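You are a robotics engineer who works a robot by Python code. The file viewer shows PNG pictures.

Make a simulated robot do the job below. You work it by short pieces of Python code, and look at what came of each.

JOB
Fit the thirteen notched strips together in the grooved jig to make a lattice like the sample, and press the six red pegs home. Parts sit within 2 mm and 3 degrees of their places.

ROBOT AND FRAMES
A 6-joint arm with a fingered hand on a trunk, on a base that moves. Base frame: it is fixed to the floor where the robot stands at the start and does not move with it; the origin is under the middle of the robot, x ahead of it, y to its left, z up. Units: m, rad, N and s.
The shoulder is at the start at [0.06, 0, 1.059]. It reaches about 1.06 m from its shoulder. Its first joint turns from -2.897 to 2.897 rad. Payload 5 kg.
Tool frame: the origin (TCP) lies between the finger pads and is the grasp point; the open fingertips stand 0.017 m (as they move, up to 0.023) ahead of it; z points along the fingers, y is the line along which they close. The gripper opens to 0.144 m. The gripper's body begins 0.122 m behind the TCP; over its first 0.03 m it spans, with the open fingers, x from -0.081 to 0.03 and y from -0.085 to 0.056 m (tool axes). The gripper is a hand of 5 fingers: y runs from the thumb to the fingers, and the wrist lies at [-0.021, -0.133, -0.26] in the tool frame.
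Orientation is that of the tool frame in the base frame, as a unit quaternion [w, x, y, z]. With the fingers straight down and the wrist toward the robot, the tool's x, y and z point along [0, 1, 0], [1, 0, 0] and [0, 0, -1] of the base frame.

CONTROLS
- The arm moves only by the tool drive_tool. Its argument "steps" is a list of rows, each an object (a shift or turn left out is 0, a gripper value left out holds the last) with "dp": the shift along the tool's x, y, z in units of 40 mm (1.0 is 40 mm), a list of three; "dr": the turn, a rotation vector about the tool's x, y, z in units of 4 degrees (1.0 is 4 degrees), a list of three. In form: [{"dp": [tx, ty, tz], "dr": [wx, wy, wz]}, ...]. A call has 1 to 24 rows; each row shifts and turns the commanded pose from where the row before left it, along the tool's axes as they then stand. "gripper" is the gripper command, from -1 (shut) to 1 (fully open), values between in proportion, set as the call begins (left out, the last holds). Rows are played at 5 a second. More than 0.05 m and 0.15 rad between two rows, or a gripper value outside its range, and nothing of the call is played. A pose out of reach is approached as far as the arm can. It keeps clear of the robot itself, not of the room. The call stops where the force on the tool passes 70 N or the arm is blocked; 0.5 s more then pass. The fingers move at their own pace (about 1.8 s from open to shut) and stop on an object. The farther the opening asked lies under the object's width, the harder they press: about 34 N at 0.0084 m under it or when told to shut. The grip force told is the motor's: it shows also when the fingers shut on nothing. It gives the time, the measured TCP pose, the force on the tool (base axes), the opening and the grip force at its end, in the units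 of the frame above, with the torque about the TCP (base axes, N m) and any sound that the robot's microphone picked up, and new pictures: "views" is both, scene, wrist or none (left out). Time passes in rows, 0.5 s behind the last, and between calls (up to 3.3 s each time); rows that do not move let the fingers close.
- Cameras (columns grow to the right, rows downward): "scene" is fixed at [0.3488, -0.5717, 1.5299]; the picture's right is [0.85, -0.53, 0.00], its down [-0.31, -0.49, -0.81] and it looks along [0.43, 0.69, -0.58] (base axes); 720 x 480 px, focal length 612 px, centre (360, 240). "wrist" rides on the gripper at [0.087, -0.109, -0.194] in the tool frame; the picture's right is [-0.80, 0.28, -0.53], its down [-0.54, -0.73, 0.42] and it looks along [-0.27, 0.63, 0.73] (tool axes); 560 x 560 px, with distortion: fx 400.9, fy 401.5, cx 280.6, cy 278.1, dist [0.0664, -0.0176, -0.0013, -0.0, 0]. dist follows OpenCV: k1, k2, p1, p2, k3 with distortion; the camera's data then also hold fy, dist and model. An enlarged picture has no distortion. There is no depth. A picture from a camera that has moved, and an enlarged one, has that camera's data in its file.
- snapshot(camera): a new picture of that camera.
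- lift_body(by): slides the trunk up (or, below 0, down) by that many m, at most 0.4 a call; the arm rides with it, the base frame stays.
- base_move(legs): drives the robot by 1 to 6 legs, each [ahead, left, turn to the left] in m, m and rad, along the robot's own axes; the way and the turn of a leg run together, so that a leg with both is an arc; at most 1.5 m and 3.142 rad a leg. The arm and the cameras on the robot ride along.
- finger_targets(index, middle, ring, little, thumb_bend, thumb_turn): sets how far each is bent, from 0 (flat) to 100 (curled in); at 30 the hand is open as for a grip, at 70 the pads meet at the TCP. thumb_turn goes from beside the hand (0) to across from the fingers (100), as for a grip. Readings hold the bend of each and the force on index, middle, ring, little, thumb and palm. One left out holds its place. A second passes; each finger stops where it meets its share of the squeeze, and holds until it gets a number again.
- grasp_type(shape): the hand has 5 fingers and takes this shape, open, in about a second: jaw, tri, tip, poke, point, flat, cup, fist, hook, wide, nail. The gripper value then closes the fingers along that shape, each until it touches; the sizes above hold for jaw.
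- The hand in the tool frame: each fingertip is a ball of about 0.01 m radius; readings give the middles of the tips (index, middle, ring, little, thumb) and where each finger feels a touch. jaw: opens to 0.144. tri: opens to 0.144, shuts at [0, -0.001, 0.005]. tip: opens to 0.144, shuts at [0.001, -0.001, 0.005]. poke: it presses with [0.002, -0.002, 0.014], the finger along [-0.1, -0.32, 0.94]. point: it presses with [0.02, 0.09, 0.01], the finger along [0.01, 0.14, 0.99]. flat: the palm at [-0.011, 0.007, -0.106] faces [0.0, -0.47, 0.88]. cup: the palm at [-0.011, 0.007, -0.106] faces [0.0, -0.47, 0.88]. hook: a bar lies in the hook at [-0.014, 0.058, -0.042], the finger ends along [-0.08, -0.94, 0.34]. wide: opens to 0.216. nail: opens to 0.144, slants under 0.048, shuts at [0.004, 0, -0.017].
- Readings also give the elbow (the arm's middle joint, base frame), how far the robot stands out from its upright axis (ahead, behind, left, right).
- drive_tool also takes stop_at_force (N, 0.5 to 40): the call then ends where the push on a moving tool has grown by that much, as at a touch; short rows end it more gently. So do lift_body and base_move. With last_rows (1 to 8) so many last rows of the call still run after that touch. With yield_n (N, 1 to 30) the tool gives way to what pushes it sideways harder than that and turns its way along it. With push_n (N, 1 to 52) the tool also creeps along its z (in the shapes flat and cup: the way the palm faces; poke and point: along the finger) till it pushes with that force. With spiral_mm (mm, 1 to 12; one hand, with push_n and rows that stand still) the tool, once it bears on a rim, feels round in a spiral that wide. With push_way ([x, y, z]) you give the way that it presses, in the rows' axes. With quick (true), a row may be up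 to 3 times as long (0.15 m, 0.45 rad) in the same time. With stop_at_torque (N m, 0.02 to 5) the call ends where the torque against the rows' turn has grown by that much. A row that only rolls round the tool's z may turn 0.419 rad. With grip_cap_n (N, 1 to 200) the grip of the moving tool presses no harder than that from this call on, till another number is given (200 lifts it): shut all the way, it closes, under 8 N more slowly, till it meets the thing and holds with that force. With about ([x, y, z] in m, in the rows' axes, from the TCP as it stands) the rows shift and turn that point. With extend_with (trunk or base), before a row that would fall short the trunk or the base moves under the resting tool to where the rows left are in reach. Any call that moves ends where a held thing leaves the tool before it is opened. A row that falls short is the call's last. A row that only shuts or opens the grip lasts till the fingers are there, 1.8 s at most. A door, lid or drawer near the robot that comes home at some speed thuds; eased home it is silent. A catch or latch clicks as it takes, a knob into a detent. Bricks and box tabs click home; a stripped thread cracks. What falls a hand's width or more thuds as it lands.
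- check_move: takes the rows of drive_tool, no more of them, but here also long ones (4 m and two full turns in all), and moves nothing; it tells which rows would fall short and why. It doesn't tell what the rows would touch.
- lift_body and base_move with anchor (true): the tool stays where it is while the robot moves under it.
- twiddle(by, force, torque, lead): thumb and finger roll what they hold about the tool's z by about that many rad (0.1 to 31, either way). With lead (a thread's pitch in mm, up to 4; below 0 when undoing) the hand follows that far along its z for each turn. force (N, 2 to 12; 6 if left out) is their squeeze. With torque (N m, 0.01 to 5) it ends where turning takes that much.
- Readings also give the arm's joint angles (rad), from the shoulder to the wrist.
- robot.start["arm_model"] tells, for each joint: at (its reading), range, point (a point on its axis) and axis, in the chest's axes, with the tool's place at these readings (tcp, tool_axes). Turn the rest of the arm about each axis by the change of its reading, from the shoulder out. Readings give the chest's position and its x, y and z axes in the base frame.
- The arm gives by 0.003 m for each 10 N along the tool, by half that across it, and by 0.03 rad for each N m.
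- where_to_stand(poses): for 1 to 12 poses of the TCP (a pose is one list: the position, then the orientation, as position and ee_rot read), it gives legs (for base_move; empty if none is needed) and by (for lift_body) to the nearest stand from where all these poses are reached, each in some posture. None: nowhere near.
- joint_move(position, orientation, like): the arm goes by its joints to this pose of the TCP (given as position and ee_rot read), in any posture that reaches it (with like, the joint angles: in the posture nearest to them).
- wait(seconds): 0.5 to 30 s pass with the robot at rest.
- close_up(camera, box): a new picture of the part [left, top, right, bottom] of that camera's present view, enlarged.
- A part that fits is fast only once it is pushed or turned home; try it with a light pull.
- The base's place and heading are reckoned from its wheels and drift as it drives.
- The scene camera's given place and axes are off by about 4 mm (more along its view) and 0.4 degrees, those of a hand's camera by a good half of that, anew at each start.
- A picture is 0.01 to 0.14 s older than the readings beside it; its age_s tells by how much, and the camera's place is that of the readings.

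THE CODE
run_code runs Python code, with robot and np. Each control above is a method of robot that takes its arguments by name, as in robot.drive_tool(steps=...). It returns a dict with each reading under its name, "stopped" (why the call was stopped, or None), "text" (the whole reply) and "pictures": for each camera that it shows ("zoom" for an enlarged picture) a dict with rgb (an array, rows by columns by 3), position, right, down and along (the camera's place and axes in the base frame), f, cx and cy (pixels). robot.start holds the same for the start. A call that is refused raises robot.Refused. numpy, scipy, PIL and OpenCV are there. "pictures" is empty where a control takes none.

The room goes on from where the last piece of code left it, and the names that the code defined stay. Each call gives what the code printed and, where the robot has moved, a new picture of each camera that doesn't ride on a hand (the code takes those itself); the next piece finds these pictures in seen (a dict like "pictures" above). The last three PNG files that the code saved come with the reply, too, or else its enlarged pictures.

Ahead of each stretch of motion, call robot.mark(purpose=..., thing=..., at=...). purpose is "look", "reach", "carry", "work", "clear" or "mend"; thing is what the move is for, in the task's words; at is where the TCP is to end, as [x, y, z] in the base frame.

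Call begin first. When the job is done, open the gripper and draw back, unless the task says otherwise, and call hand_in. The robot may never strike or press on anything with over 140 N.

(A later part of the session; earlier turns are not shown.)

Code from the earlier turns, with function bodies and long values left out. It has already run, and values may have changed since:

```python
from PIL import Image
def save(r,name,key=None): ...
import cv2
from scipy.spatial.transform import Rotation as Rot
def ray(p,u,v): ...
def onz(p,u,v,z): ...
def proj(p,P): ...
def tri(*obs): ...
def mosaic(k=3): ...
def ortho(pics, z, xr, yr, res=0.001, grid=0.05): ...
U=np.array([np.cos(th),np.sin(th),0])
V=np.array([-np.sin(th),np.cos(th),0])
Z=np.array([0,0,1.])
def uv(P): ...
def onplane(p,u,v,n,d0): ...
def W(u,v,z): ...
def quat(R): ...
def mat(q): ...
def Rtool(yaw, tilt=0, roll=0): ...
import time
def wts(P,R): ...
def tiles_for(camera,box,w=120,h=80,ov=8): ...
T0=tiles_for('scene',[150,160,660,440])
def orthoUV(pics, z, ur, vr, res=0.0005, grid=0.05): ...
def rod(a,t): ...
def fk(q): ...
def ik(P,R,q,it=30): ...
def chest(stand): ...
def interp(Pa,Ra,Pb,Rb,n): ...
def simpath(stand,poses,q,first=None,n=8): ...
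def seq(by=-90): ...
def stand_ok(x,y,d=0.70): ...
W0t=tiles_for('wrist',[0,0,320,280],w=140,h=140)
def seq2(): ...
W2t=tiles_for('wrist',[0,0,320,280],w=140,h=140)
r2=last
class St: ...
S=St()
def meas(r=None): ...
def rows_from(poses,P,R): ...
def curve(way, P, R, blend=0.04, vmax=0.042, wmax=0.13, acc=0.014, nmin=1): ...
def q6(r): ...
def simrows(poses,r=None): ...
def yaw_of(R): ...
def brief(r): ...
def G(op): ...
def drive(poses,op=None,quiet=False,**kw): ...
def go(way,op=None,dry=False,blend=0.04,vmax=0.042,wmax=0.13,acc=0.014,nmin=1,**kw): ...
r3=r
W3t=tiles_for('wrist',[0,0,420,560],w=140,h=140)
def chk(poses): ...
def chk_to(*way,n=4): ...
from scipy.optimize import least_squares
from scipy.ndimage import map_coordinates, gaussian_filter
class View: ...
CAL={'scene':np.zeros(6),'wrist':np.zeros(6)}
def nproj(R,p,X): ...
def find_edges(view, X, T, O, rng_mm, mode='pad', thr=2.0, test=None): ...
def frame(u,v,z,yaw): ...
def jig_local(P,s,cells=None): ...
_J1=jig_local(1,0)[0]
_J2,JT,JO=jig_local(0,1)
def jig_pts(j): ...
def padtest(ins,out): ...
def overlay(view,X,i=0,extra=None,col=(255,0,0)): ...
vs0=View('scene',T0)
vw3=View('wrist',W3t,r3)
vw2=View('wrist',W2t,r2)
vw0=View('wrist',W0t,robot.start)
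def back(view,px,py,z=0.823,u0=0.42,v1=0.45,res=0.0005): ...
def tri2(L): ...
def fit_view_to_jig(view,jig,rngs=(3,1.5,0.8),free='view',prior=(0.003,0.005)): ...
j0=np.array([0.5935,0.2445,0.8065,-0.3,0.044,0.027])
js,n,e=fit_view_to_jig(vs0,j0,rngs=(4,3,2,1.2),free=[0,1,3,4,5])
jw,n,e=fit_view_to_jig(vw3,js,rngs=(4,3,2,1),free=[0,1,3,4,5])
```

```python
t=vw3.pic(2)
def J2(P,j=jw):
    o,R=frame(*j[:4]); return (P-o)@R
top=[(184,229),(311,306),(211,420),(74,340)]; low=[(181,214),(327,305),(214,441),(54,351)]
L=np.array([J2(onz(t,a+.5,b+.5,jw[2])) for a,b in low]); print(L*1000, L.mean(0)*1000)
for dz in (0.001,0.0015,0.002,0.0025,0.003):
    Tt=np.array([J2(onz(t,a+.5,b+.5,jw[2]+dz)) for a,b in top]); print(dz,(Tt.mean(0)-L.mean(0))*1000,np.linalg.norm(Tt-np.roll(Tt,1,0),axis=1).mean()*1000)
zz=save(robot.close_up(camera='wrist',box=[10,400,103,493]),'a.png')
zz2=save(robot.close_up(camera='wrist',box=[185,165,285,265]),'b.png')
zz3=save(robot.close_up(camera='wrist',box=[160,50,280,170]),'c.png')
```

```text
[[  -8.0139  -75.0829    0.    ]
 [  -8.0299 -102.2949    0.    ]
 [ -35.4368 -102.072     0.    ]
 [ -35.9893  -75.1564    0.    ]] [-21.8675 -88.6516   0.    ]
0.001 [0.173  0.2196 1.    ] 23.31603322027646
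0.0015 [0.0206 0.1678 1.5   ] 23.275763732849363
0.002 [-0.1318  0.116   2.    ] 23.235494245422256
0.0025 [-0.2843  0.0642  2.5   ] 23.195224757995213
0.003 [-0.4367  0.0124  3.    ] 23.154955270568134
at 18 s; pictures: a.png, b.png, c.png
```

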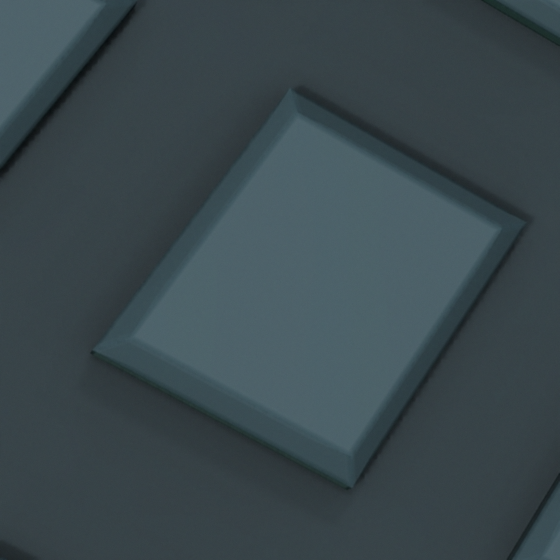

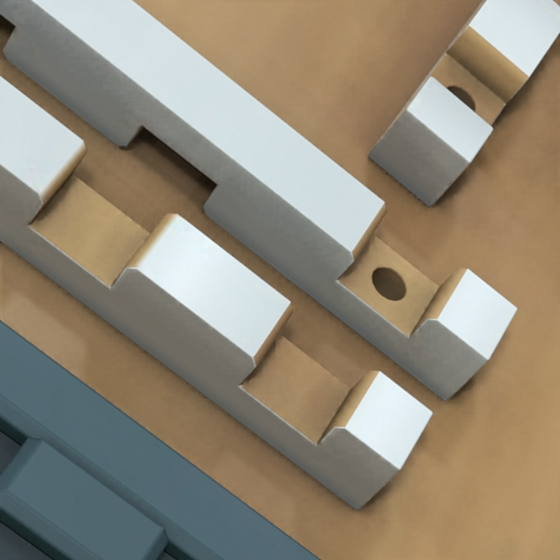

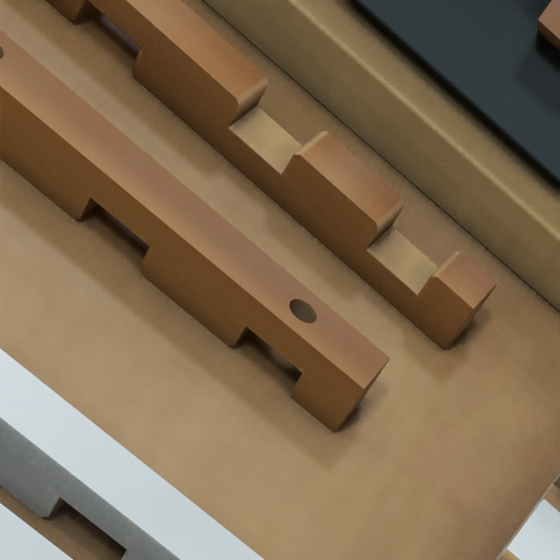

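```python
DIM=dict(P=0.044,w=0.016,h=0.016,wn=0.0166,c=0.0015,ext=0.0,s=0.0272)
PAT={'B':'TTTTT','E':'TTTTT','I':'TTbTT','M':'TTbTT','A':'TbbbT','C':'TbbbT','H':'bbbbb','L':'bbbbb','J':'TTTbbTTT','F':'TTbbbbTT','K':'TTbbbbTT','D':'TbbbbbbT','G':'TbbbbbbT'}
def strip_local(name,cam,D=None,step=0.005):
    # cam: camera place in the strip's frame (origin: middle of the bottom face)
    D=D or DIM; pat=PAT[name]; n=len(pat); P,w,h,wn,c=D['P'],D['w'],D['h'],D['wn'],D['c']; L=n*P+D['ext']
    X=[];T=[];O=[]
    ex,ey,ez=np.eye(3); sg=1 if cam[1]>0 else -1
    side=abs(cam[1])>0.012+0.06*abs(cam[2])
    sk=[(k-(n-1)/2) for k in range(n)]
    for s in np.arange(-n*0.022+0.003,n*0.022-0.002,step):
        k=int(np.clip(round(s/0.044+(n-1)/2),0,n-1)); d=abs(s-sk[k]*0.044); ss=s*P/0.044
        if not(pat[k]=='T' and d<0.0118):
            for g in (1,-1): X.append([ss,g*w/2,h]);T.append(ex);O.append(g*ey+0.3*ez if g!=sg else g*ey-ez)
        elif d<0.0055 and side: X.append([ss,sg*w/2,h/2]);T.append(ex);O.append(ez)
        if side and not(pat[k]=='b' and d<0.0118): X.append([ss,sg*w/2,0]);T.append(ex);O.append(-ez+sg*ey)
    for g in (1,-1):
        for t in (-0.3,-0.1,0.1,0.3):
            X.append([g*L/2,t*w,h]);T.append(ey);O.append(g*ex)
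            if g*cam[0]>n*0.022+0.03: X.append([g*L/2,t*w,0]);T.append(ey);O.append(g*ex-ez)
        for zz in (0.25,0.5,0.75):
            if side: X.append([g*L/2,sg*w/2,zz*h]);T.append(ez);O.append(g*ex)
            if g*cam[0]>n*0.022+0.03: X.append([g*L/2,-sg*w/2,zz*h]);T.append(ez);O.append(-sg*ey)
    if side and abs(cam[1])>0.35*abs(cam[2]):
        for k in range(n):
            for g in (1,-1):
                X.append([sk[k]*P+g*wn/2,sg*w/2,h*(0.7 if pat[k]=='T' else 0.3)]);T.append(ez);O.append(-g*ex)
    return np.array(X),np.array(T),np.array(O)
def sframe(x):
    # x: u,v,z(bottom),yaw,pitch,roll (deg)
    o,R=frame(*x[:4]); return o,R@Rot.from_euler('yx',[x[4],x[5]],degrees=True).as_matrix()
def seg_dist(p,X,a,b):
    d=X-p; best=np.full(len(X),9.)
    for s in np.linspace(0,1,max(2,int(np.linalg.norm(b-a)/0.008)+1)):
        c=a+(b-a)*s; t=np.clip(((c-p)@d.T)/(d*d).sum(1),0,1); best=np.minimum(best,np.linalg.norm(p+d*t[:,None]-c,axis=1))
    return best
HPOLY=np.array([(375,180),(428,160),(565,205),(565,565),(530,565),(474,420),(338,495),(294,460),(290,400),(322,315),(365,270)],np.float32)
def visible(view,X):
    r=view.r
    if r is None: return np.ones(len(X),bool)
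    P,R=meas(r); Rc,p=view.pose(); ft=np.array(r['fingertips']); A=np.array
    ch=[([ft[0],ft[0]+A([0.003,0.009,-0.024]),A([0.008,max(0.046,ft[0][1]+0.015),-0.06]),A([0.01,0.045,-0.11])],0.0135),
        ([ft[4],ft[4]+A([0,-0.012,-0.022]),A([0,min(-0.052,ft[4][1]),-0.06]),A([0,-0.055,-0.11])],0.016)]
    if view.kind=='scene':
        ch+=[([A([-0.025,0.015,-0.115]),A([-0.021,-0.133,-0.26])],0.062),([A([-0.012,0.025,-0.07]),A([-0.05,0.02,-0.085])],0.042),([A([0.087,-0.109,-0.194]),A([0.03,-0.11,-0.21])],0.001)]
    ok=np.ones(len(X),bool)
    for pts,rad in ch:
        for a,b in zip(pts[:-1],pts[1:]): ok&=seg_dist(p,X,P+R@a,P+R@b)>rad
    if view.kind=='scene': ok&=seg_dist(p,X,P+R@A([-0.021,-0.133,-0.26]),A(r['elbow']))>0.07
    else:
        q=nproj(Rc,p,X)[0]; r2_=(q*q).sum(1,keepdims=True); q=q*(1+0.0664*r2_-0.0176*r2_**2)*401+[280.6,278.1]
        ok&=np.array([cv2.pointPolygonTest(HPOLY,(float(a),float(b)),False)<0 for a,b in q])
    return ok
def box_hit(p,X,name,x,m=0.0003):
    o,R=sframe(x); a=(p-o)@R; b=(X-o)@R; L=len(PAT[name])*DIM['P']/2
    lo=np.array([-L-m,-0.008-m,0]);hi=np.array([L+m,0.008+m,0.016+m]); d=b-a+1e-12
    t1=(lo-a)/d;t2=(hi-a)/d; tn=np.minimum(t1,t2).max(1);tf=np.maximum(t1,t2).min(1)
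    return (tn<tf)&(tn<1)&(tf>0)
def strip_obs(view,name,x,rg,others=None,thr=1.5):
    o,R=sframe(x); p=view.pose()[1]; cam=(p-o)@R
    Xl,T,O=strip_local(name,cam); X=o+Xl@R.T; ok=visible(view,X)
    for k,y in (others or {}).items():
        if k!=name: ok&=~box_hit(p,X,k,y)
    ii=np.where(ok)[0]
    if not len(ii): return dict(view=view,name=name,cam=cam,I=ii,F=np.zeros((0,2)),N=np.zeros((0,2)),Xl=Xl[ii])
    I,F,N,Sg=find_edges(view,X[ii],T[ii]@R.T,O[ii]@R.T,rg,'any',thr)
    return dict(view=view,name=name,cam=cam,I=ii[I],F=F,N=N,Xl=Xl[ii[I]])
_Jt=None
def jig_obs(view,j,rg,others=None):
    o,R=frame(*j[:4]); p=view.pose()[1]; cam=(p-o)@R
    Xl=_J1*DIM['P']+_J2*DIM['s']; d=cam-Xl; d/=np.linalg.norm(d,axis=1,keepdims=True)
    fc=((JO+[0,0,1])*d).sum(1)/1.414
    off=np.where((fc<0.0)[:,None],-JO*0.002+[0,0,0.002],0); use=(fc<0.0)|(fc>0.3)
    X=o+(Xl+off)@R.T; ok=visible(view,X)&use
    for k,y in (others or {}).items(): ok&=~box_hit(p,X,k,y,0.001)
    ii=np.where(ok)[0]
    I,F,N,Sg=find_edges(view,X[ii],JT[ii]@R.T,JO[ii]@R.T,rg,'pad',1.2,padtest)
    return dict(view=view,name='jig',I=ii[I],F=F,N=N,off=off[ii[I]])
def obs_res(ob,Rp,x,D=None):
    if ob['name']=='jig':
        D=D or DIM; o,R=frame(*x[:4]); X=o+(_J1[ob['I']]*D['P']+_J2[ob['I']]*D['s']+ob['off'])@R.T
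    else:
        o,R=sframe(x); Xl=ob['Xl'] if D is None else strip_local(ob['name'],ob['cam'],D)[0][ob['I']]; X=o+Xl@R.T
    q,dep=nproj(*Rp,X); return ((q-ob['F'])*ob['N']).sum(1)*dep
def fit_strip(name,x,views,rngs=(3,2,1),free=(0,1,3),others=None,prior=None,verbose=True):
    x=np.array(x,float); free=list(free); x00=x.copy()
    for rg in rngs:
        obs=[strip_obs(v,name,x,rg,others) for v in views]; Rp=[v.pose() for v in views]
        def res(y):
            xx=x.copy(); xx[free]=y
            pr=[] if prior is None else (xx-x00)[free]/np.array(prior)[free]
            return np.concatenate([obs_res(ob,rp,xx)/(0.00015 if ob['view'].kind=='wrist' else 0.0003) for ob,rp in zip(obs,Rp)]+[pr])
        o=least_squares(res,x[free],loss='cauchy' if rg<2.5 else 'soft_l1',x_scale='jac'); x[free]=o.x
    if verbose: print(name,x.round(4),[(len(ob['I']),round(1000*float(np.median(np.abs(obs_res(ob,rp,x)))),2) if len(ob['I']) else None) for ob,rp in zip(obs,Rp)])
    return x
def s2w(u,v): return 0.454+(u-0.454)*1.0226+0.0125, -0.492+(v+0.492)*1.0226-0.0043
ZT=0.7912
ini={'A':(0.4688,0.607,90),'B':(0.5275,0.5475,80.3),'C':(0.5828,0.659,87.2),'D':(0.6303,0.630,90.2),'E':(0.6675,0.5905,90.9),'F':(0.735,0.2355,89.8),'G':(0.7695,0.2315,89.8),'H':(0.8513,0.250,90),'I':(0.9083,0.2415,88.3),'J':(0.972,0.082,-1.7),'K':(0.9965,0.0455,-0.3),'M':(0.638,0.0085,-0.3),'L':(1.218,0.2285,95.8)}
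STR={k:np.array([*s2w(a,b),ZT,c,0,0]) for k,(a,b,c) in ini.items()}
vs0.r=robot.start; vw0.r=robot.start
for k in STR:
    if k!='L': STR[k]=fit_strip(k,STR[k],[vs0],others=STR)
WST={}
for k in 'FGHIJKM': WST[k]=fit_strip(k,STR[k],[vw3,vw2],others=STR,rngs=(4,3,2,1))
```

```text
A [ 0.482   0.6259  0.7912 90.0502  0.      0.    ] [(77, 0.07)]
B [ 0.5422  0.5683  0.7912 80.7939  0.      0.    ] [(112, 0.07)]
C [ 0.5982  0.6802  0.7912 87.3406  0.      0.    ] [(122, 0.08)]
D [ 0.6469  0.6491  0.7912 90.1874  0.      0.    ] [(186, 0.03)]
E [ 0.6851  0.6103  0.7912 90.9389  0.      0.    ] [(115, 0.04)]
F [ 0.7541  0.2468  0.7912 89.8469  0.      0.    ] [(198, 0.06)]
G [ 0.7892  0.2425  0.7912 89.8444  0.      0.    ] [(202, 0.06)]
H [ 0.8727  0.2623  0.7912 90.0512  0.      0.    ] [(137, 0.05)]
I [ 0.9312  0.2538  0.7912 88.3215  0.      0.    ] [(127, 0.11)]
J [ 0.9967  0.0909  0.7912 -1.7682  0.      0.    ] [(197, 0.12)]
K [ 1.0214  0.0535  0.7912 -0.2352  0.      0.    ] [(202, 0.11)]
M [ 0.6545  0.0155  0.7912 -0.2553  0.      0.    ] [(51, 0.12)]
F [ 0.7551  0.2466  0.7912 89.4306  0.      0.    ] [(142, 0.14), (63, 0.28)]
G [ 0.7903  0.2424  0.7912 89.4451  0.      0.    ] [(159, 0.12), (79, 0.44)]
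H [ 0.8748  0.2622  0.7912 89.6951  0.      0.    ] [(107, 0.08), (26, 0.68)]
I [ 0.9335  0.2542  0.7912 87.7328  0.      0.    ] [(103, 0.13), (26, 0.35)]
J [ 0.9971  0.0911  0.7912 -1.7195  0.      0.    ] [(99, 0.12), (197, 0.15)]
K [ 1.0217  0.0537  0.7912 -0.2379  0.      0.    ] [(173, 0.17), (202, 0.13)]
M [ 0.653   0.0156  0.7912 -0.2764  0.      0.    ] [(71, 0.09), (77, 0.15)]
at 18 s; pictures: none, as the robot has not moved
```

```python
JIG=jw[:4].copy(); JIG[2]=0.8075
def bundle(views,names,rg=1.5,dims=('P','w','h','ext','s'),extra_obs=(),verbose=True):
    global JIG,ZT
    obs=[]
    for v in views:
        oth=getattr(v,'state',STR)
        ob=jig_obs(v,JIG,rg,oth)
        if len(ob['I'])>8: obs.append(ob)
        for k in names:
            if k in getattr(v,'skip',''): continue
            ob=strip_obs(v,k,STR[k],rg,oth)
            if len(ob['I'])>8: obs.append(ob)
    wv=[v for v in views if v.kind=='wrist']
    x0=np.r_[CAL['scene'],CAL['wrist'],JIG,ZT,[DIM[d] for d in dims],np.concatenate([v.d for v in wv]),np.concatenate([STR[k][[0,1,3]] for k in names]) if names else []]
    n0=17+len(dims); n1=n0+6*len(wv)
    basis={}
    for ob in obs:
        if ob['name']!='jig':
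            B=[]
            for d in dims:
                D=dict(DIM); D[d]+=1e-5; B.append((strip_local(ob['name'],ob['cam'],D)[0][ob['I']]-ob['Xl'])/1e-5)
            ob['B']=np.array(B).reshape(len(dims),-1,3); ob['Xl0']=ob['Xl'].copy()
    d0=np.array([DIM[d] for d in dims])
    def res(x):
        D=dict(DIM); D.update(zip(dims,x[17:n0])); out=[]
        Rp={id(v):(v.pose(x[:6]) if v.kind=='scene' else v.pose(x[6:12],x[n0+6*wv.index(v):n0+6*wv.index(v)+6])) for v in views}
        for ob in obs:
            sg=0.00015 if ob['view'].kind=='wrist' else 0.00025
            if ob['name']=='jig': e=obs_res(ob,Rp[id(ob['view'])],x[12:16],D)
            else:
                i=n1+3*names.index(ob['name']); ob['Xl']=ob['Xl0']+np.tensordot(x[17:n0]-d0,ob['B'],1)
                e=obs_res(ob,Rp[id(ob['view'])],[x[i],x[i+1],x[16],x[i+2],0,0])
            e=e/sg; out.append(np.sign(e)*np.sqrt(np.log1p(e*e))*0.5)
        dd=x[n0:n1].reshape(-1,6)
        out+=[x[:3]/0.008,x[3:6]/0.009,x[6:9]/0.002,x[9:12]/0.004,(dd[:,:3]/0.0005).ravel(),(dd[:,3:]/0.002).ravel()]
        return np.concatenate(out)
    o=least_squares(res,x0,x_scale='jac',max_nfev=25); x=o.x
    CAL['scene']=x[:6];CAL['wrist']=x[6:12];JIG=x[12:16].copy();ZT=x[16];DIM.update(zip(dims,x[17:n0]))
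    for i,v in enumerate(wv): v.d=x[n0+6*i:n0+6*i+6]
    for i,k in enumerate(names): STR[k][[0,1,3]]=x[n1+3*i:n1+3*i+3]; STR[k][2]=ZT
    if verbose:
        print('cost',o.cost,len(o.fun)); print('scene',x[:3]*1000,np.degrees(x[3:6]),'wrist',x[6:9]*1000,np.degrees(x[9:12])); print('JIG',JIG,'ZT',ZT,{k:round(float(v),5) for k,v in DIM.items()})
        for v in wv: print('  d',(uv(v.d[:3])*1000).round(2),np.degrees(uv(v.d[3:])).round(2))
t=time.time()
bundle([vs0,vw2,vw3],list('ABCDEFGHIJKM'),rg=2,verbose=False)
bundle([vs0,vw2,vw3],list('ABCDEFGHIJKM'),rg=1)
for k in STR: print(k,STR[k])
print(time.time()-t)
```

```text
cost 102.22192932306449 3721
scene [5.0236 0.7924 6.1709] [ 0.0141  0.4031 -0.1562] wrist [ 0.4794 -0.5944  0.2635] [-0.0646  0.054  -0.0572]
JIG [ 0.5929  0.2418  0.8092 -0.3728] ZT 0.7946066425467349 {'P': 0.04385, 'w': 0.01585, 'h': 0.01541, 'wn': 0.0166, 'c': 0.0015, 'ext': -0.00018, 's': 0.02682}
  d [-0.05  0.44  0.43] [0.03 0.   0.04]
  d [ 0.02 -0.45 -0.42] [-0.06  0.01 -0.04]
A [ 0.4845  0.6178  0.7946 89.8201  0.      0.    ]
B [ 0.5436  0.5593  0.7946 80.5678  0.      0.    ]
C [ 0.5996  0.6717  0.7946 87.1051  0.      0.    ]
D [ 0.6476  0.6422  0.7946 89.9825  0.      0.    ]
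E [ 0.6853  0.6032  0.7946 90.7232  0.      0.    ]
F [ 0.7525  0.2448  0.7946 89.6451  0.      0.    ]
G [ 0.7874  0.2405  0.7946 89.6431  0.      0.    ]
H [ 0.8705  0.26    0.7946 89.8848  0.      0.    ]
I [ 0.9285  0.2516  0.7946 88.1049  0.      0.    ]
J [ 0.9935  0.0898  0.7946 -1.7238  0.      0.    ]
K [ 1.018   0.0528  0.7946 -0.2205  0.      0.    ]
M [ 0.6524  0.0151  0.7946 -0.3685  0.      0.    ]
L [ 1.2478  0.2405  0.7912 95.8     0.      0.    ]
24.282158374786377
at 18 s; pictures: none, as the robot has not moved
```

```python
def go(way,op=None,dry=False,blend=0.04,vmax=0.042,wmax=0.13,acc=0.014,nmin=1,**kw):
    poses=curve(way,S.P,S.R,blend,vmax,wmax,acc,nmin)
    if len(poses)>24:
        p2=curve(way,S.P,S.R,blend,0.049,0.147,0.02,nmin)
        if len(p2)<=24: poses=p2
    s=simrows(poses); c=chk(poses[::int(np.ceil(len(poses)/23))]+[poses[-1]] if len(poses)>24 else poses)
    if dry: print(len(poses),s,c); return poses
    assert c.startswith('every row'), (c,s)
    assert s['step']<0.6 and s['lim']>0.0, s
    r=drive(poses,op,**kw)
    if 'out of reach' in r['text']: print(r['text']); S.P,S.R=meas(r)
    return r
def grasp_pose(x,s,z,yaw,tilt=0,dy=0.002):
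    # TCP for a pinch at s along the strip; yaw: about which way the tool's y points
    o,R=sframe(x); k=np.round((yaw-(x[3]-90))/180); ya=x[3]-90+180*k
    Rt=Rtool(ya,tilt); c=o+R[:,0]*s; c[2]=z          # z: height of the middles of the tips
    return c-Rt@np.array([0.0005,-dy,0.005]),Rt
def wview(box=(0,100,420,560),n=140):
    return View('wrist',tiles_for('wrist',list(box),w=n,h=n),S.r)
def sview(pts,m=12,w=144,h=96):
    q=proj(dict(vs0.pic(0),f=612.1,cx=360,cy=240),np.array(pts)); b=[int(q[:,0].min()-m),int(q[:,1].min()-m),int(q[:,0].max()+m),int(q[:,1].max()+m)]
    return View('scene',tiles_for('scene',b,w=w,h=h),S.r)
Pg,Rg=grasp_pose(STR['B'],-0.022,ZT+0.05,0)
robot.mark(purpose='reach',thing='first brown strip (five top notches)',at=[float(c) for c in Pg-0.04*Z])
r=go([(W(0.625,0.22,0.90),Rtool(-3)),(Pg,Rg)],blend=0.1)
vw4=wview((0,0,420,560))
Image.fromarray(orthoUV(vw4.pics(),ZT+0.0155,(0.42,0.92),(0.35,0.85))).save('a.png')
save(robot.snapshot(camera='wrist'),'b.png');
print(r['fingertips'])
```

```text
t 22.0 uvz [0.543  0.5392 0.8526] err mm [1.1 2.4 3. ] rot err deg [ 0.32  0.01 -0.04] F [ 0.1 -0.5  0.3] T [ 0.   -0.01 -0.01] open 0.0277 grip 0.1 stop None []
[[0.0005, 0.0228, 0.0053], [-0.012, -0.0052, -0.066], [-0.0357, -0.0102, -0.0786], [-0.0519, -0.0113, -0.088], [0.0005, -0.0252, 0.0043]]
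at 22 s; pictures: scene, a.png, b.png
```

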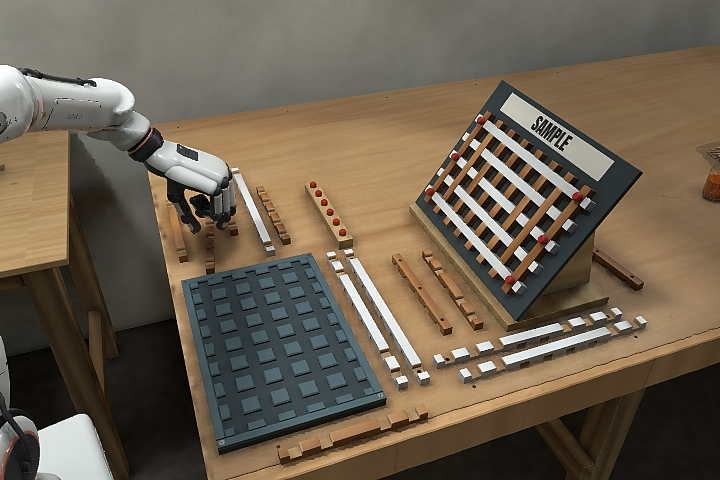

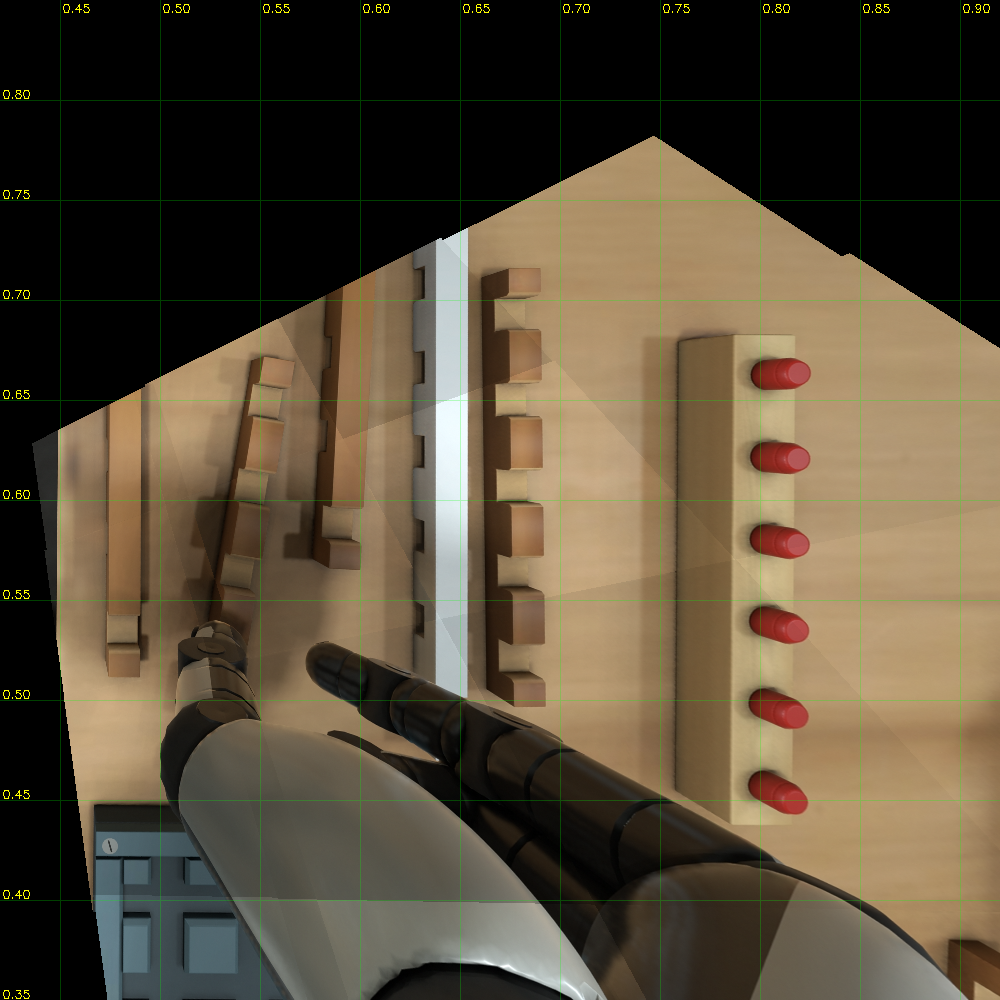

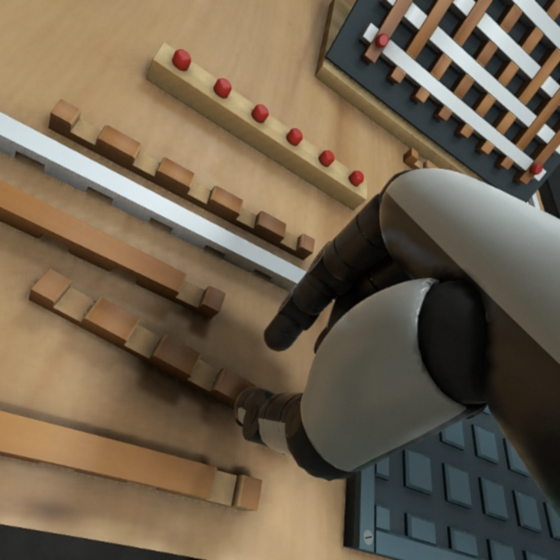

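```python
vs1=View('scene',tiles_for('scene',[165,240,440,470]),S.r); vs1.skip='ABCDE'
for k in 'ABCDE':
    y=STR[k].copy(); y[0]-=0.002; y[1]+=0.003
    y=fit_strip(k,y,[vw4],others=STR); print('   diff',(y-STR[k])[[0,1,3]]*[1000,1000,1])
vw4.d[:3]=0.0018*U-0.003*V
DIM['P']=0.044;DIM['ext']=0
t=time.time()
VS=[vs0,vs1,vw2,vw3,vw4]
bundle(VS,list('ABCDEFGHIJKM'),rg=2,verbose=False)
bundle(VS,list('ABCDEFGHIJKM'),rg=1)
for k in STR: print(k,STR[k])
print(time.time()-t)
```

```text
A [ 0.4824  0.621   0.7946 89.7783  0.      0.    ] [(74, 0.04)]
   diff [-2.1377  3.2032 -0.0418]
B [ 0.5416  0.5626  0.7946 80.5988  0.      0.    ] [(67, 0.06)]
   diff [-2.0182  3.2523  0.031 ]
C [ 0.5977  0.675   0.7946 87.0624  0.      0.    ] [(83, 0.03)]
   diff [-1.8449  3.3716 -0.0427]
D [ 0.6457  0.6455  0.7946 89.9282  0.      0.    ] [(121, 0.05)]
   diff [-1.8491  3.3541 -0.0543]
E [ 0.6834  0.6066  0.7946 90.7027  0.      0.    ] [(118, 0.03)]
   diff [-1.864   3.4014 -0.0205]
cost 149.75296482909786 5594
scene [6.7075 0.0392 3.6119] [ 0.0349  0.3003 -0.2438] wrist [ 0.1851 -0.9977  0.4264] [ 0.0346 -0.0142 -0.1539]
JIG [ 0.593   0.2438  0.8081 -0.2304] ZT 0.7933554418521531 {'P': 0.04407, 'w': 0.01592, 'h': 0.01549, 'wn': 0.0166, 'c': 0.0015, 'ext': -0.00018, 's': 0.02696}
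  d [0.18 0.22 0.51] [ 0.02 -0.01  0.02]
  d [-0.41  0.06 -0.17] [-0.05  0.02 -0.04]
  d [ 0.2  -0.27 -0.34] [ 0.02 -0.    0.06]
A [ 0.4832  0.6215  0.7934 89.9799  0.      0.    ]
B [ 0.5427  0.5627  0.7934 80.728   0.      0.    ]
C [ 0.5988  0.6761  0.7934 87.2505  0.      0.    ]
D [ 0.6471  0.6464  0.7934 90.114   0.      0.    ]
E [ 0.685   0.6075  0.7934 90.8747  0.      0.    ]
F [ 0.7535  0.2471  0.7934 89.7736  0.      0.    ]
G [ 0.7885  0.243   0.7934 89.7708  0.      0.    ]
H [ 0.872   0.2627  0.7934 90.0089  0.      0.    ]
I [ 0.9304  0.2544  0.7934 88.2247  0.      0.    ]
J [ 0.996   0.092   0.7934 -1.5741  0.      0.    ]
K [ 1.0207  0.0549  0.7934 -0.0745  0.      0.    ]
M [ 0.6534  0.0161  0.7934 -0.2291  0.      0.    ]
L [ 1.2478  0.2405  0.7912 95.8     0.      0.    ]
63.11969208717346
at 22 s; pictures: 182_zoom.png, 183_zoom.png, 184_zoom.png
```

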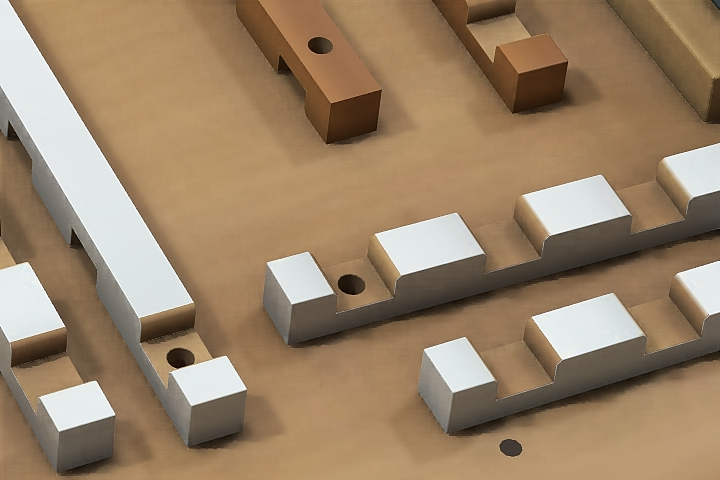

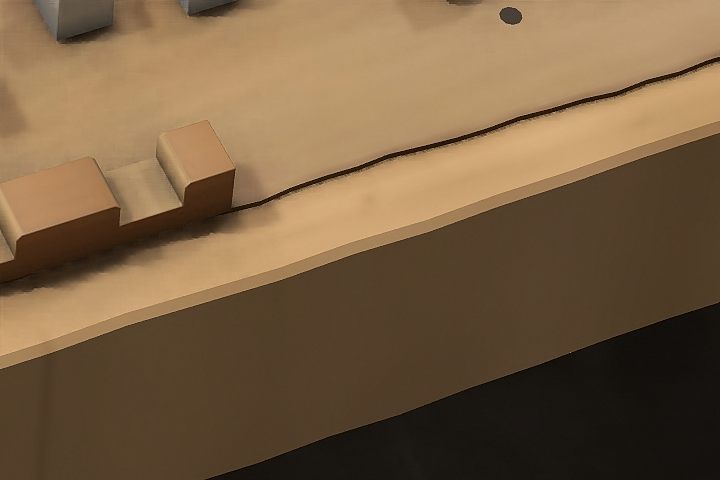

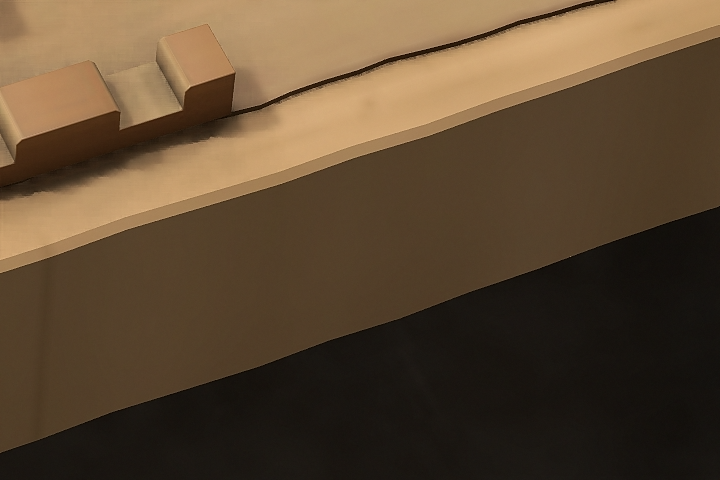

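```python
def tool_of(view):
    P,R=meas(view.r); Rd=Rot.from_rotvec(view.d[3:]).as_matrix(); pc=view.p0+view.R0@CAL['wrist'][:3]
    return pc+view.d[:3]+Rd@(P-pc),Rd@R
def draw_tips(t,P,R,r,idx=(0,4)):
    im=np.ascontiguousarray(t['rgb'].copy())
    for i in idx:
        c=P+R@np.array(r['fingertips'][i]); q=proj(t,c)[0]-0.5; rad=0.01/((c-t['position'])@t['along'])*t['f']
        cv2.circle(im,(int(q[0]*8),int(q[1]*8)),int(rad*8),(0,255,0),1,cv2.LINE_AA,3); cv2.circle(im,(int(q[0]*8),int(q[1]*8)),12,(0,255,0),-1,cv2.LINE_AA,3)
    return im
Pt,Rt=tool_of(vw4); print(uv(Pt),uv(Pt-S.P)*1000,np.degrees(uv(Rot.from_matrix(Rt@S.R.T).as_rotvec())))
v=View('wrist',robot.close_up(camera='wrist',box=[200,300,340,440])['pictures']['zoom'],S.r); v.d=vw4.d
Image.fromarray(draw_tips(v.pic(),Pt,Rt,S.r)).save('a.png')
v=View('scene',robot.close_up(camera='scene',box=[150,170,270,250])['pictures']['zoom'],S.r)
Image.fromarray(draw_tips(v.pic(),Pt,Rt,S.r)).save('b.png')
```

```text
[0.5433 0.5391 0.8522] [1.3975 2.3215 2.6297] [0.3409 0.003  0.0146]
at 22 s; pictures: a.png, b.png
```

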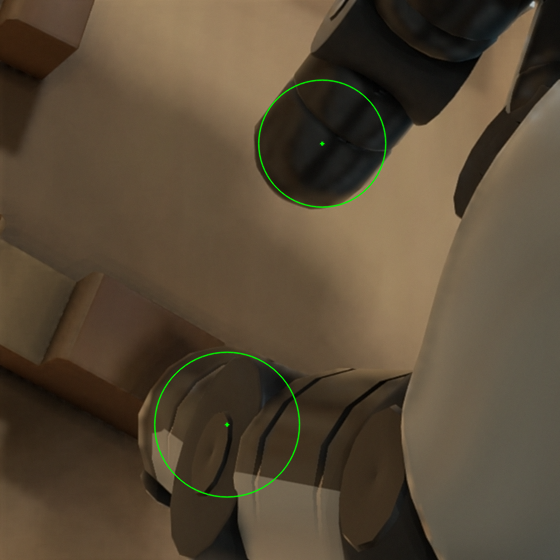

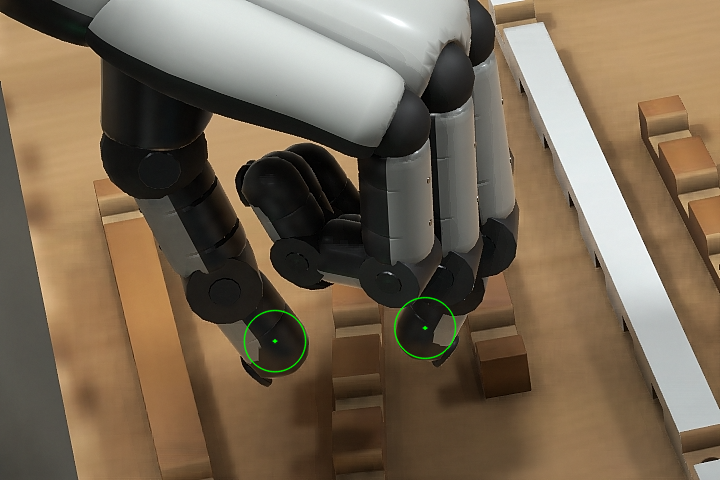

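```python
va=View('wrist',robot.close_up(camera='wrist',box=[215,365,309,459])['pictures']['zoom'],S.r); va.d=vw4.d
vb=View('scene',robot.close_up(camera='scene',box=[175,205,245,245])['pictures']['zoom'],S.r)
def gam(im,g=0.55): return (255*(im/255.)**g).astype(np.uint8)
Image.fromarray(gam(draw_tips(va.pic(),Pt,Rt,S.r))).save('a.png')
Image.fromarray(gam(draw_tips(vb.pic(),Pt,Rt,S.r))).save('b.png')
```

```text
at 22 s; pictures: a.png, b.png
```

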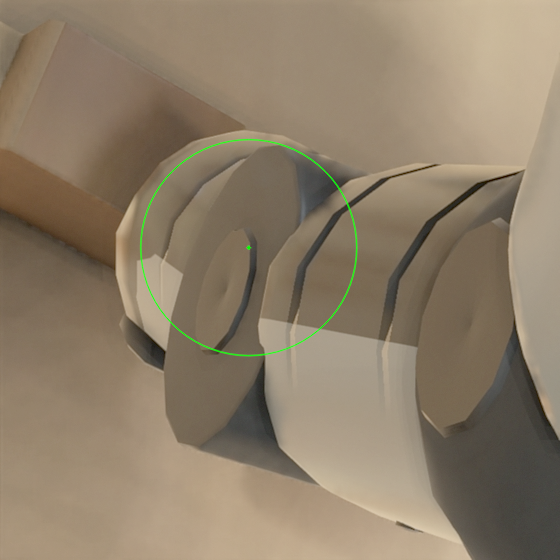

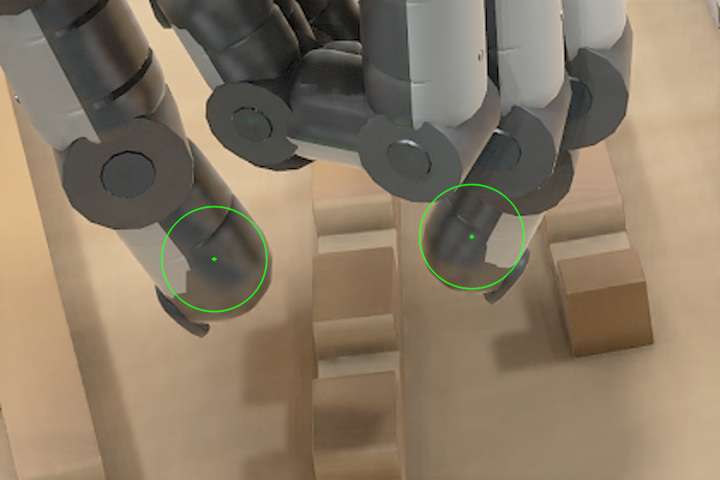

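```python
S.P,S.R=tool_of(vw4)
Pg,Rg=grasp_pose(STR['B'],-0.022,ZT+0.0135,0,dy=0.001)
ps=curve([(Pg+0.015*Z,Rg),(Pg+0.004*Z,Rg)],S.P,S.R,vmax=0.008,acc=0.008,blend=0.008)+[(Pg+(0.004-0.001*k)*Z,Rg) for k in range(1,8)]
print(len(ps),chk(ps))
r=drive(ps,stop_at_force=3)
print(r['text']); print(uv(Pg))
```

```text
13 every row is in reach
t 25.7 uvz [0.5393 0.542  0.8125] err mm [-0.8  1.6  3.6] rot err deg [ 0.24 -0.08 -0.2 ] F [-0.5  0.   0.3] T [ 0.02  0.02 -0.01] open 0.028 grip 0.1 stop stopped in row 13: the force on the tool changed by as much as was asked; the commanded pose now lies on the row's line, as far along as the tool got []
clock: 25.7
position: [0.635, 0.4258, 0.8125]
ee_rot: [-0.001, 0.823, 0.568, 0.002]
contact_force: [-0.5, 0.1, 0.3]
torque: [0.02, 0.02, -0.01]
opening: 0.028
grasp_force: 0.1
shape: tip
bend: [62.0, 93.0, 95.0, 96.0, 62.0, 100.0]
finger forces: [0.5, 0.0, 0.1, 0.1, 0.1, 0.1]
fingertips: [[0.0005, 0.0228, 0.0053], [-0.012, -0.0052, -0.066], [-0.0357, -0.0102, -0.0786], [-0.0519, -0.0113, -0.088], [0.0005, -0.0252, 0.0043]]
touch: [[0.0042, 0.0246, 0.0179], -, -, -, -]
joint angles: [-0.986, 0.363, 0.0, 1.731, -1.086, 1.208, 1.422]
elbow: [0.2972, 0.1344, 1.2464]
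joints allow a turn about the tool's z of: [1.745, -0.873]
trunk travel left (down, up): [-0.338, 0.252]
robot x, y, heading: [0.1487, -0.0005, 0.009]
stands out: [0.552, 0.319, 0.567, 0.319]
chest position: [0.1489, 0.0008, 0.9289]
chest axes: [[1.0, 0.0065, -0.0005], [-0.0065, 1.0, -0.0016], [0.0005, 0.0016, 1.0]]
stopped in row 13: the force on the tool changed by as much as was asked; the commanded pose now lies on the row's line, as far along as the tool got
[0.5401 0.5404 0.8119]
at 26 s; pictures: scene
```

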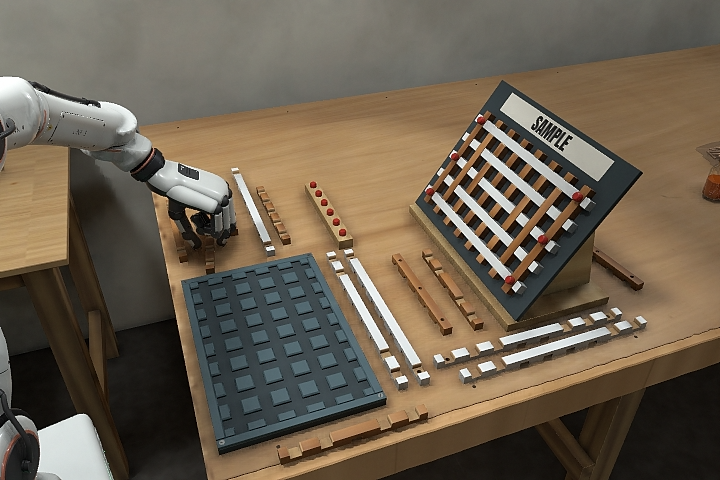

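```python
ZG=0.8130
def hold(op=None,n=1,**kw):
    a=dict(steps=[{'dp':[0,0,0]}]*n,**kw)
    if op is not None: a['gripper']=G(op)
    r=robot.drive_tool(**a); S.r=r; brief(r); return r
r=hold(0.0,grip_cap_n=16)
print(r['text'])
def shots(wb=(130,260,350,480),sb=None):
    a=robot.close_up(camera='wrist',box=list(wb))['pictures']['zoom']; Image.fromarray(gam(a['rgb'],0.75)).save('a.png')
    if sb is None:
        q=proj(dict(vs0.pic(0),f=612.1,cx=360,cy=240),meas()[0])[0]; sb=[q[0]-60,q[1]-45,q[0]+60,q[1]+35]
    b=robot.close_up(camera='scene',box=[int(x) for x in sb])['pictures']['zoom']; Image.fromarray(gam(b['rgb'],0.75)).save('b.png')
shots()
```

```text
t 27.2 uvz [0.5393 0.542  0.8124] err mm [ 0.   0.  -0.1] rot err deg [0. 0. 0.] F [-0.2  0.4  0.8] T [ 0.03 -0.03 -0.02] open 0.0123 grip 15.6 stop None []
clock: 27.2
position: [0.635, 0.4258, 0.8124]
ee_rot: [-0.001, 0.823, 0.568, 0.002]
contact_force: [-0.1, 0.4, 0.8]
mean force: [0.19, -0.14, 0.9]
torque: [0.02, -0.03, -0.02]
opening: 0.0123
grasp_force: 15.6
shape: tip
bend: [67.0, 96.0, 98.0, 100.0, 66.0, 100.0]
finger forces: [16.4, 0.0, 0.1, 0.1, 15.5, 0.1]
fingertips: [[0.0016, 0.0157, 0.0059], [-0.0116, -0.0051, -0.0735], [-0.0357, -0.0099, -0.0863], [-0.0511, -0.0111, -0.0934], [0.0, -0.0161, 0.0041]]
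touch: [[0.0012, 0.0081, 0.0056], -, -, -, [-0.0002, -0.0082, 0.0047]]
joint angles: [-0.986, 0.363, 0.0, 1.731, -1.086, 1.208, 1.422]
elbow: [0.2972, 0.1344, 1.2464]
joints allow a turn about the tool's z of: [1.745, -0.873]
trunk travel left (down, up): [-0.338, 0.252]
robot x, y, heading: [0.1487, -0.0005, 0.009]
stands out: [0.55, 0.319, 0.567, 0.319]
chest position: [0.1489, 0.0008, 0.9289]
chest axes: [[1.0, 0.0065, -0.0006], [-0.0065, 1.0, -0.0016], [0.0005, 0.0016, 1.0]]
at 27 s; pictures: scene, a.png, b.png
```

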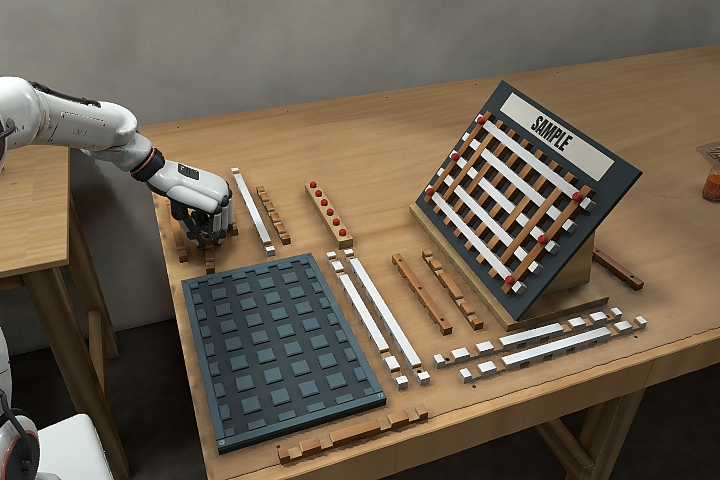

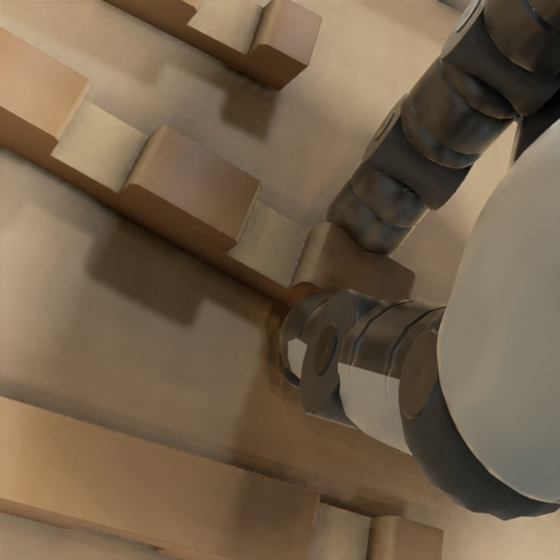

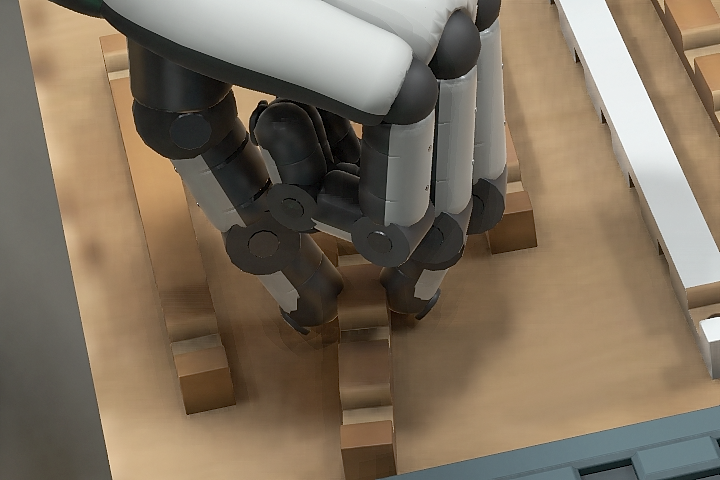

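```python
robot.mark(purpose='carry',thing='first brown strip to its groove in the jig',at=[float(c) for c in W(JIG[0]-0.022,JIG[1]-0.022,0.83)])
P0_,R0_=meas()
def inhand(x,P,R):
    o,Rs=sframe(x); return R.T@(o-P),R.T@Rs
def x_from(o,R):
    M=np.stack([U,V,Z],1).T@R; e=Rot.from_matrix(M).as_euler('ZYX',degrees=True); return np.r_[uv(o),e]
def held_x(ih,P,R): return x_from(P+R@ih[0],R@ih[1])
ih=inhand(STR['B'],P0_,R0_); ih[0][1]=0
r=go([(S.P+0.045*Z,S.R)],acc=0.008)
def others(name): return {k:v for k,v in STR.items() if k!=name}
def localize(view,names,jig=True,rngs=(2.5,1.2,0.8),skip=''):
    oth={k:v for k,v in STR.items() if k not in skip}
    if getattr(view,'held',None): oth[view.held[0]]=view.held[1]
    for rg in rngs:
        obs=[(strip_obs(view,k,STR[k],rg,oth),STR[k]) for k in names if k not in skip]+([(jig_obs(view,JIG,rg,oth),JIG)] if jig else [])
        obs=[o for o in obs if len(o[0]['I'])>5]
        def res(d):
            Rp=view.pose(d=d); e=np.concatenate([obs_res(ob,Rp,x) for ob,x in obs])/0.00015
            return np.r_[np.sign(e)*np.sqrt(np.log1p(e*e))*0.5,d[:3]/0.0008,d[3:]/0.003]
        o=least_squares(res,view.d,x_scale='jac'); view.d=o.x
    Rp=view.pose(); e=np.concatenate([obs_res(ob,Rp,x) for ob,x in obs])
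    print('loc',{ob['name']:len(ob['I']) for ob,x in obs},'med %.2f'%(1000*np.median(abs(e))),'d',(uv(view.d[:3])*1000).round(2),np.degrees(uv(view.d[3:])).round(2))
def ends(name,x):
    o,R=sframe(x); L=len(PAT[name])*0.022; return [o-R[:,0]*L,o+R[:,0]*L,o-R[:,0]*L+0.016*Z,o+R[:,0]*L+0.016*Z]
def show_fit(view,name,x,fn,extra=None):
    # all tiles put together with the model's points
    o,R=sframe(x); X=o+strip_local(name,(view.pose()[1]-o)@R,step=0.003)[0]@R.T; X=X[visible(view,X)]
    Rc,p=view.pose(); q=nproj(Rc,p,X)[0]; lo=q.min(0);hi=q.max(0); m=0.12*(hi-lo).max(); lo-=m;hi+=m; f=900/(hi-lo).max(); sz=((hi-lo)*f).astype(int)
    out=np.zeros((sz[1],sz[0],3),np.uint8)
    for t in view.tiles:
        k=f/t['f']; M=np.array([[k,0,(0.5-t['cx'])*k-lo[0]*f-0.5],[0,k,(0.5-t['cy'])*k-lo[1]*f-0.5]])
        im=cv2.warpAffine(t['rgb'],M,tuple(map(int,sz))); mk=cv2.warpAffine(np.full(t['rgb'].shape[:2],255,np.uint8),M,tuple(map(int,sz)))>250; out[mk]=im[mk]
    out=gam(out,0.8)
    for c in (q-lo)*f-0.5: cv2.circle(out,(int(c[0]*8),int(c[1]*8)),8,(0,255,0),-1,cv2.LINE_AA,3)
    Image.fromarray(out).save(fn)
x=held_x(ih,*meas()); vw=wview((0,100,420,560)); vw.held=('B',x); localize(vw,'ACDE',skip='B')
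vs=sview(ends('B',x))
x=fit_strip('B',x,[vw,vs],rngs=(4,2.5,1.5,1),free=range(6),prior=[.003,.003,.003,3,3,3])
ih=inhand(x,*tool_of(vw)); print(ih[0]*1000,ih[1])
show_fit(vw,'B',x,'a.png');show_fit(vs,'B',x,'b.png')
```

```text
t 28.5 uvz [0.539  0.5417 0.8572] err mm [-0.3 -0.3 -0.3] rot err deg [0.08 0.08 0.  ] F [ 0.3 -0.5 -0.3] T [ 0.03 -0.   -0.02] open 0.0118 grip 16.1 stop None []
loc {'A': 77, 'C': 52, 'D': 125, 'E': 118, 'jig': 20} med 0.04 d [-1.36  0.22  0.32] [-0.   -0.01  0.07]
B [ 0.5416  0.5635  0.8377 81.4727  0.6274  0.9289] [(60, 0.03), (48, 0.09)]
[21.6469  0.3021 19.987 ] [[ 0.9997 -0.0152  0.0168]
 [-0.0154 -0.9998  0.0152]
 [ 0.0165 -0.0154 -0.9997]]
at 29 s; pictures: scene, a.png, b.png
```

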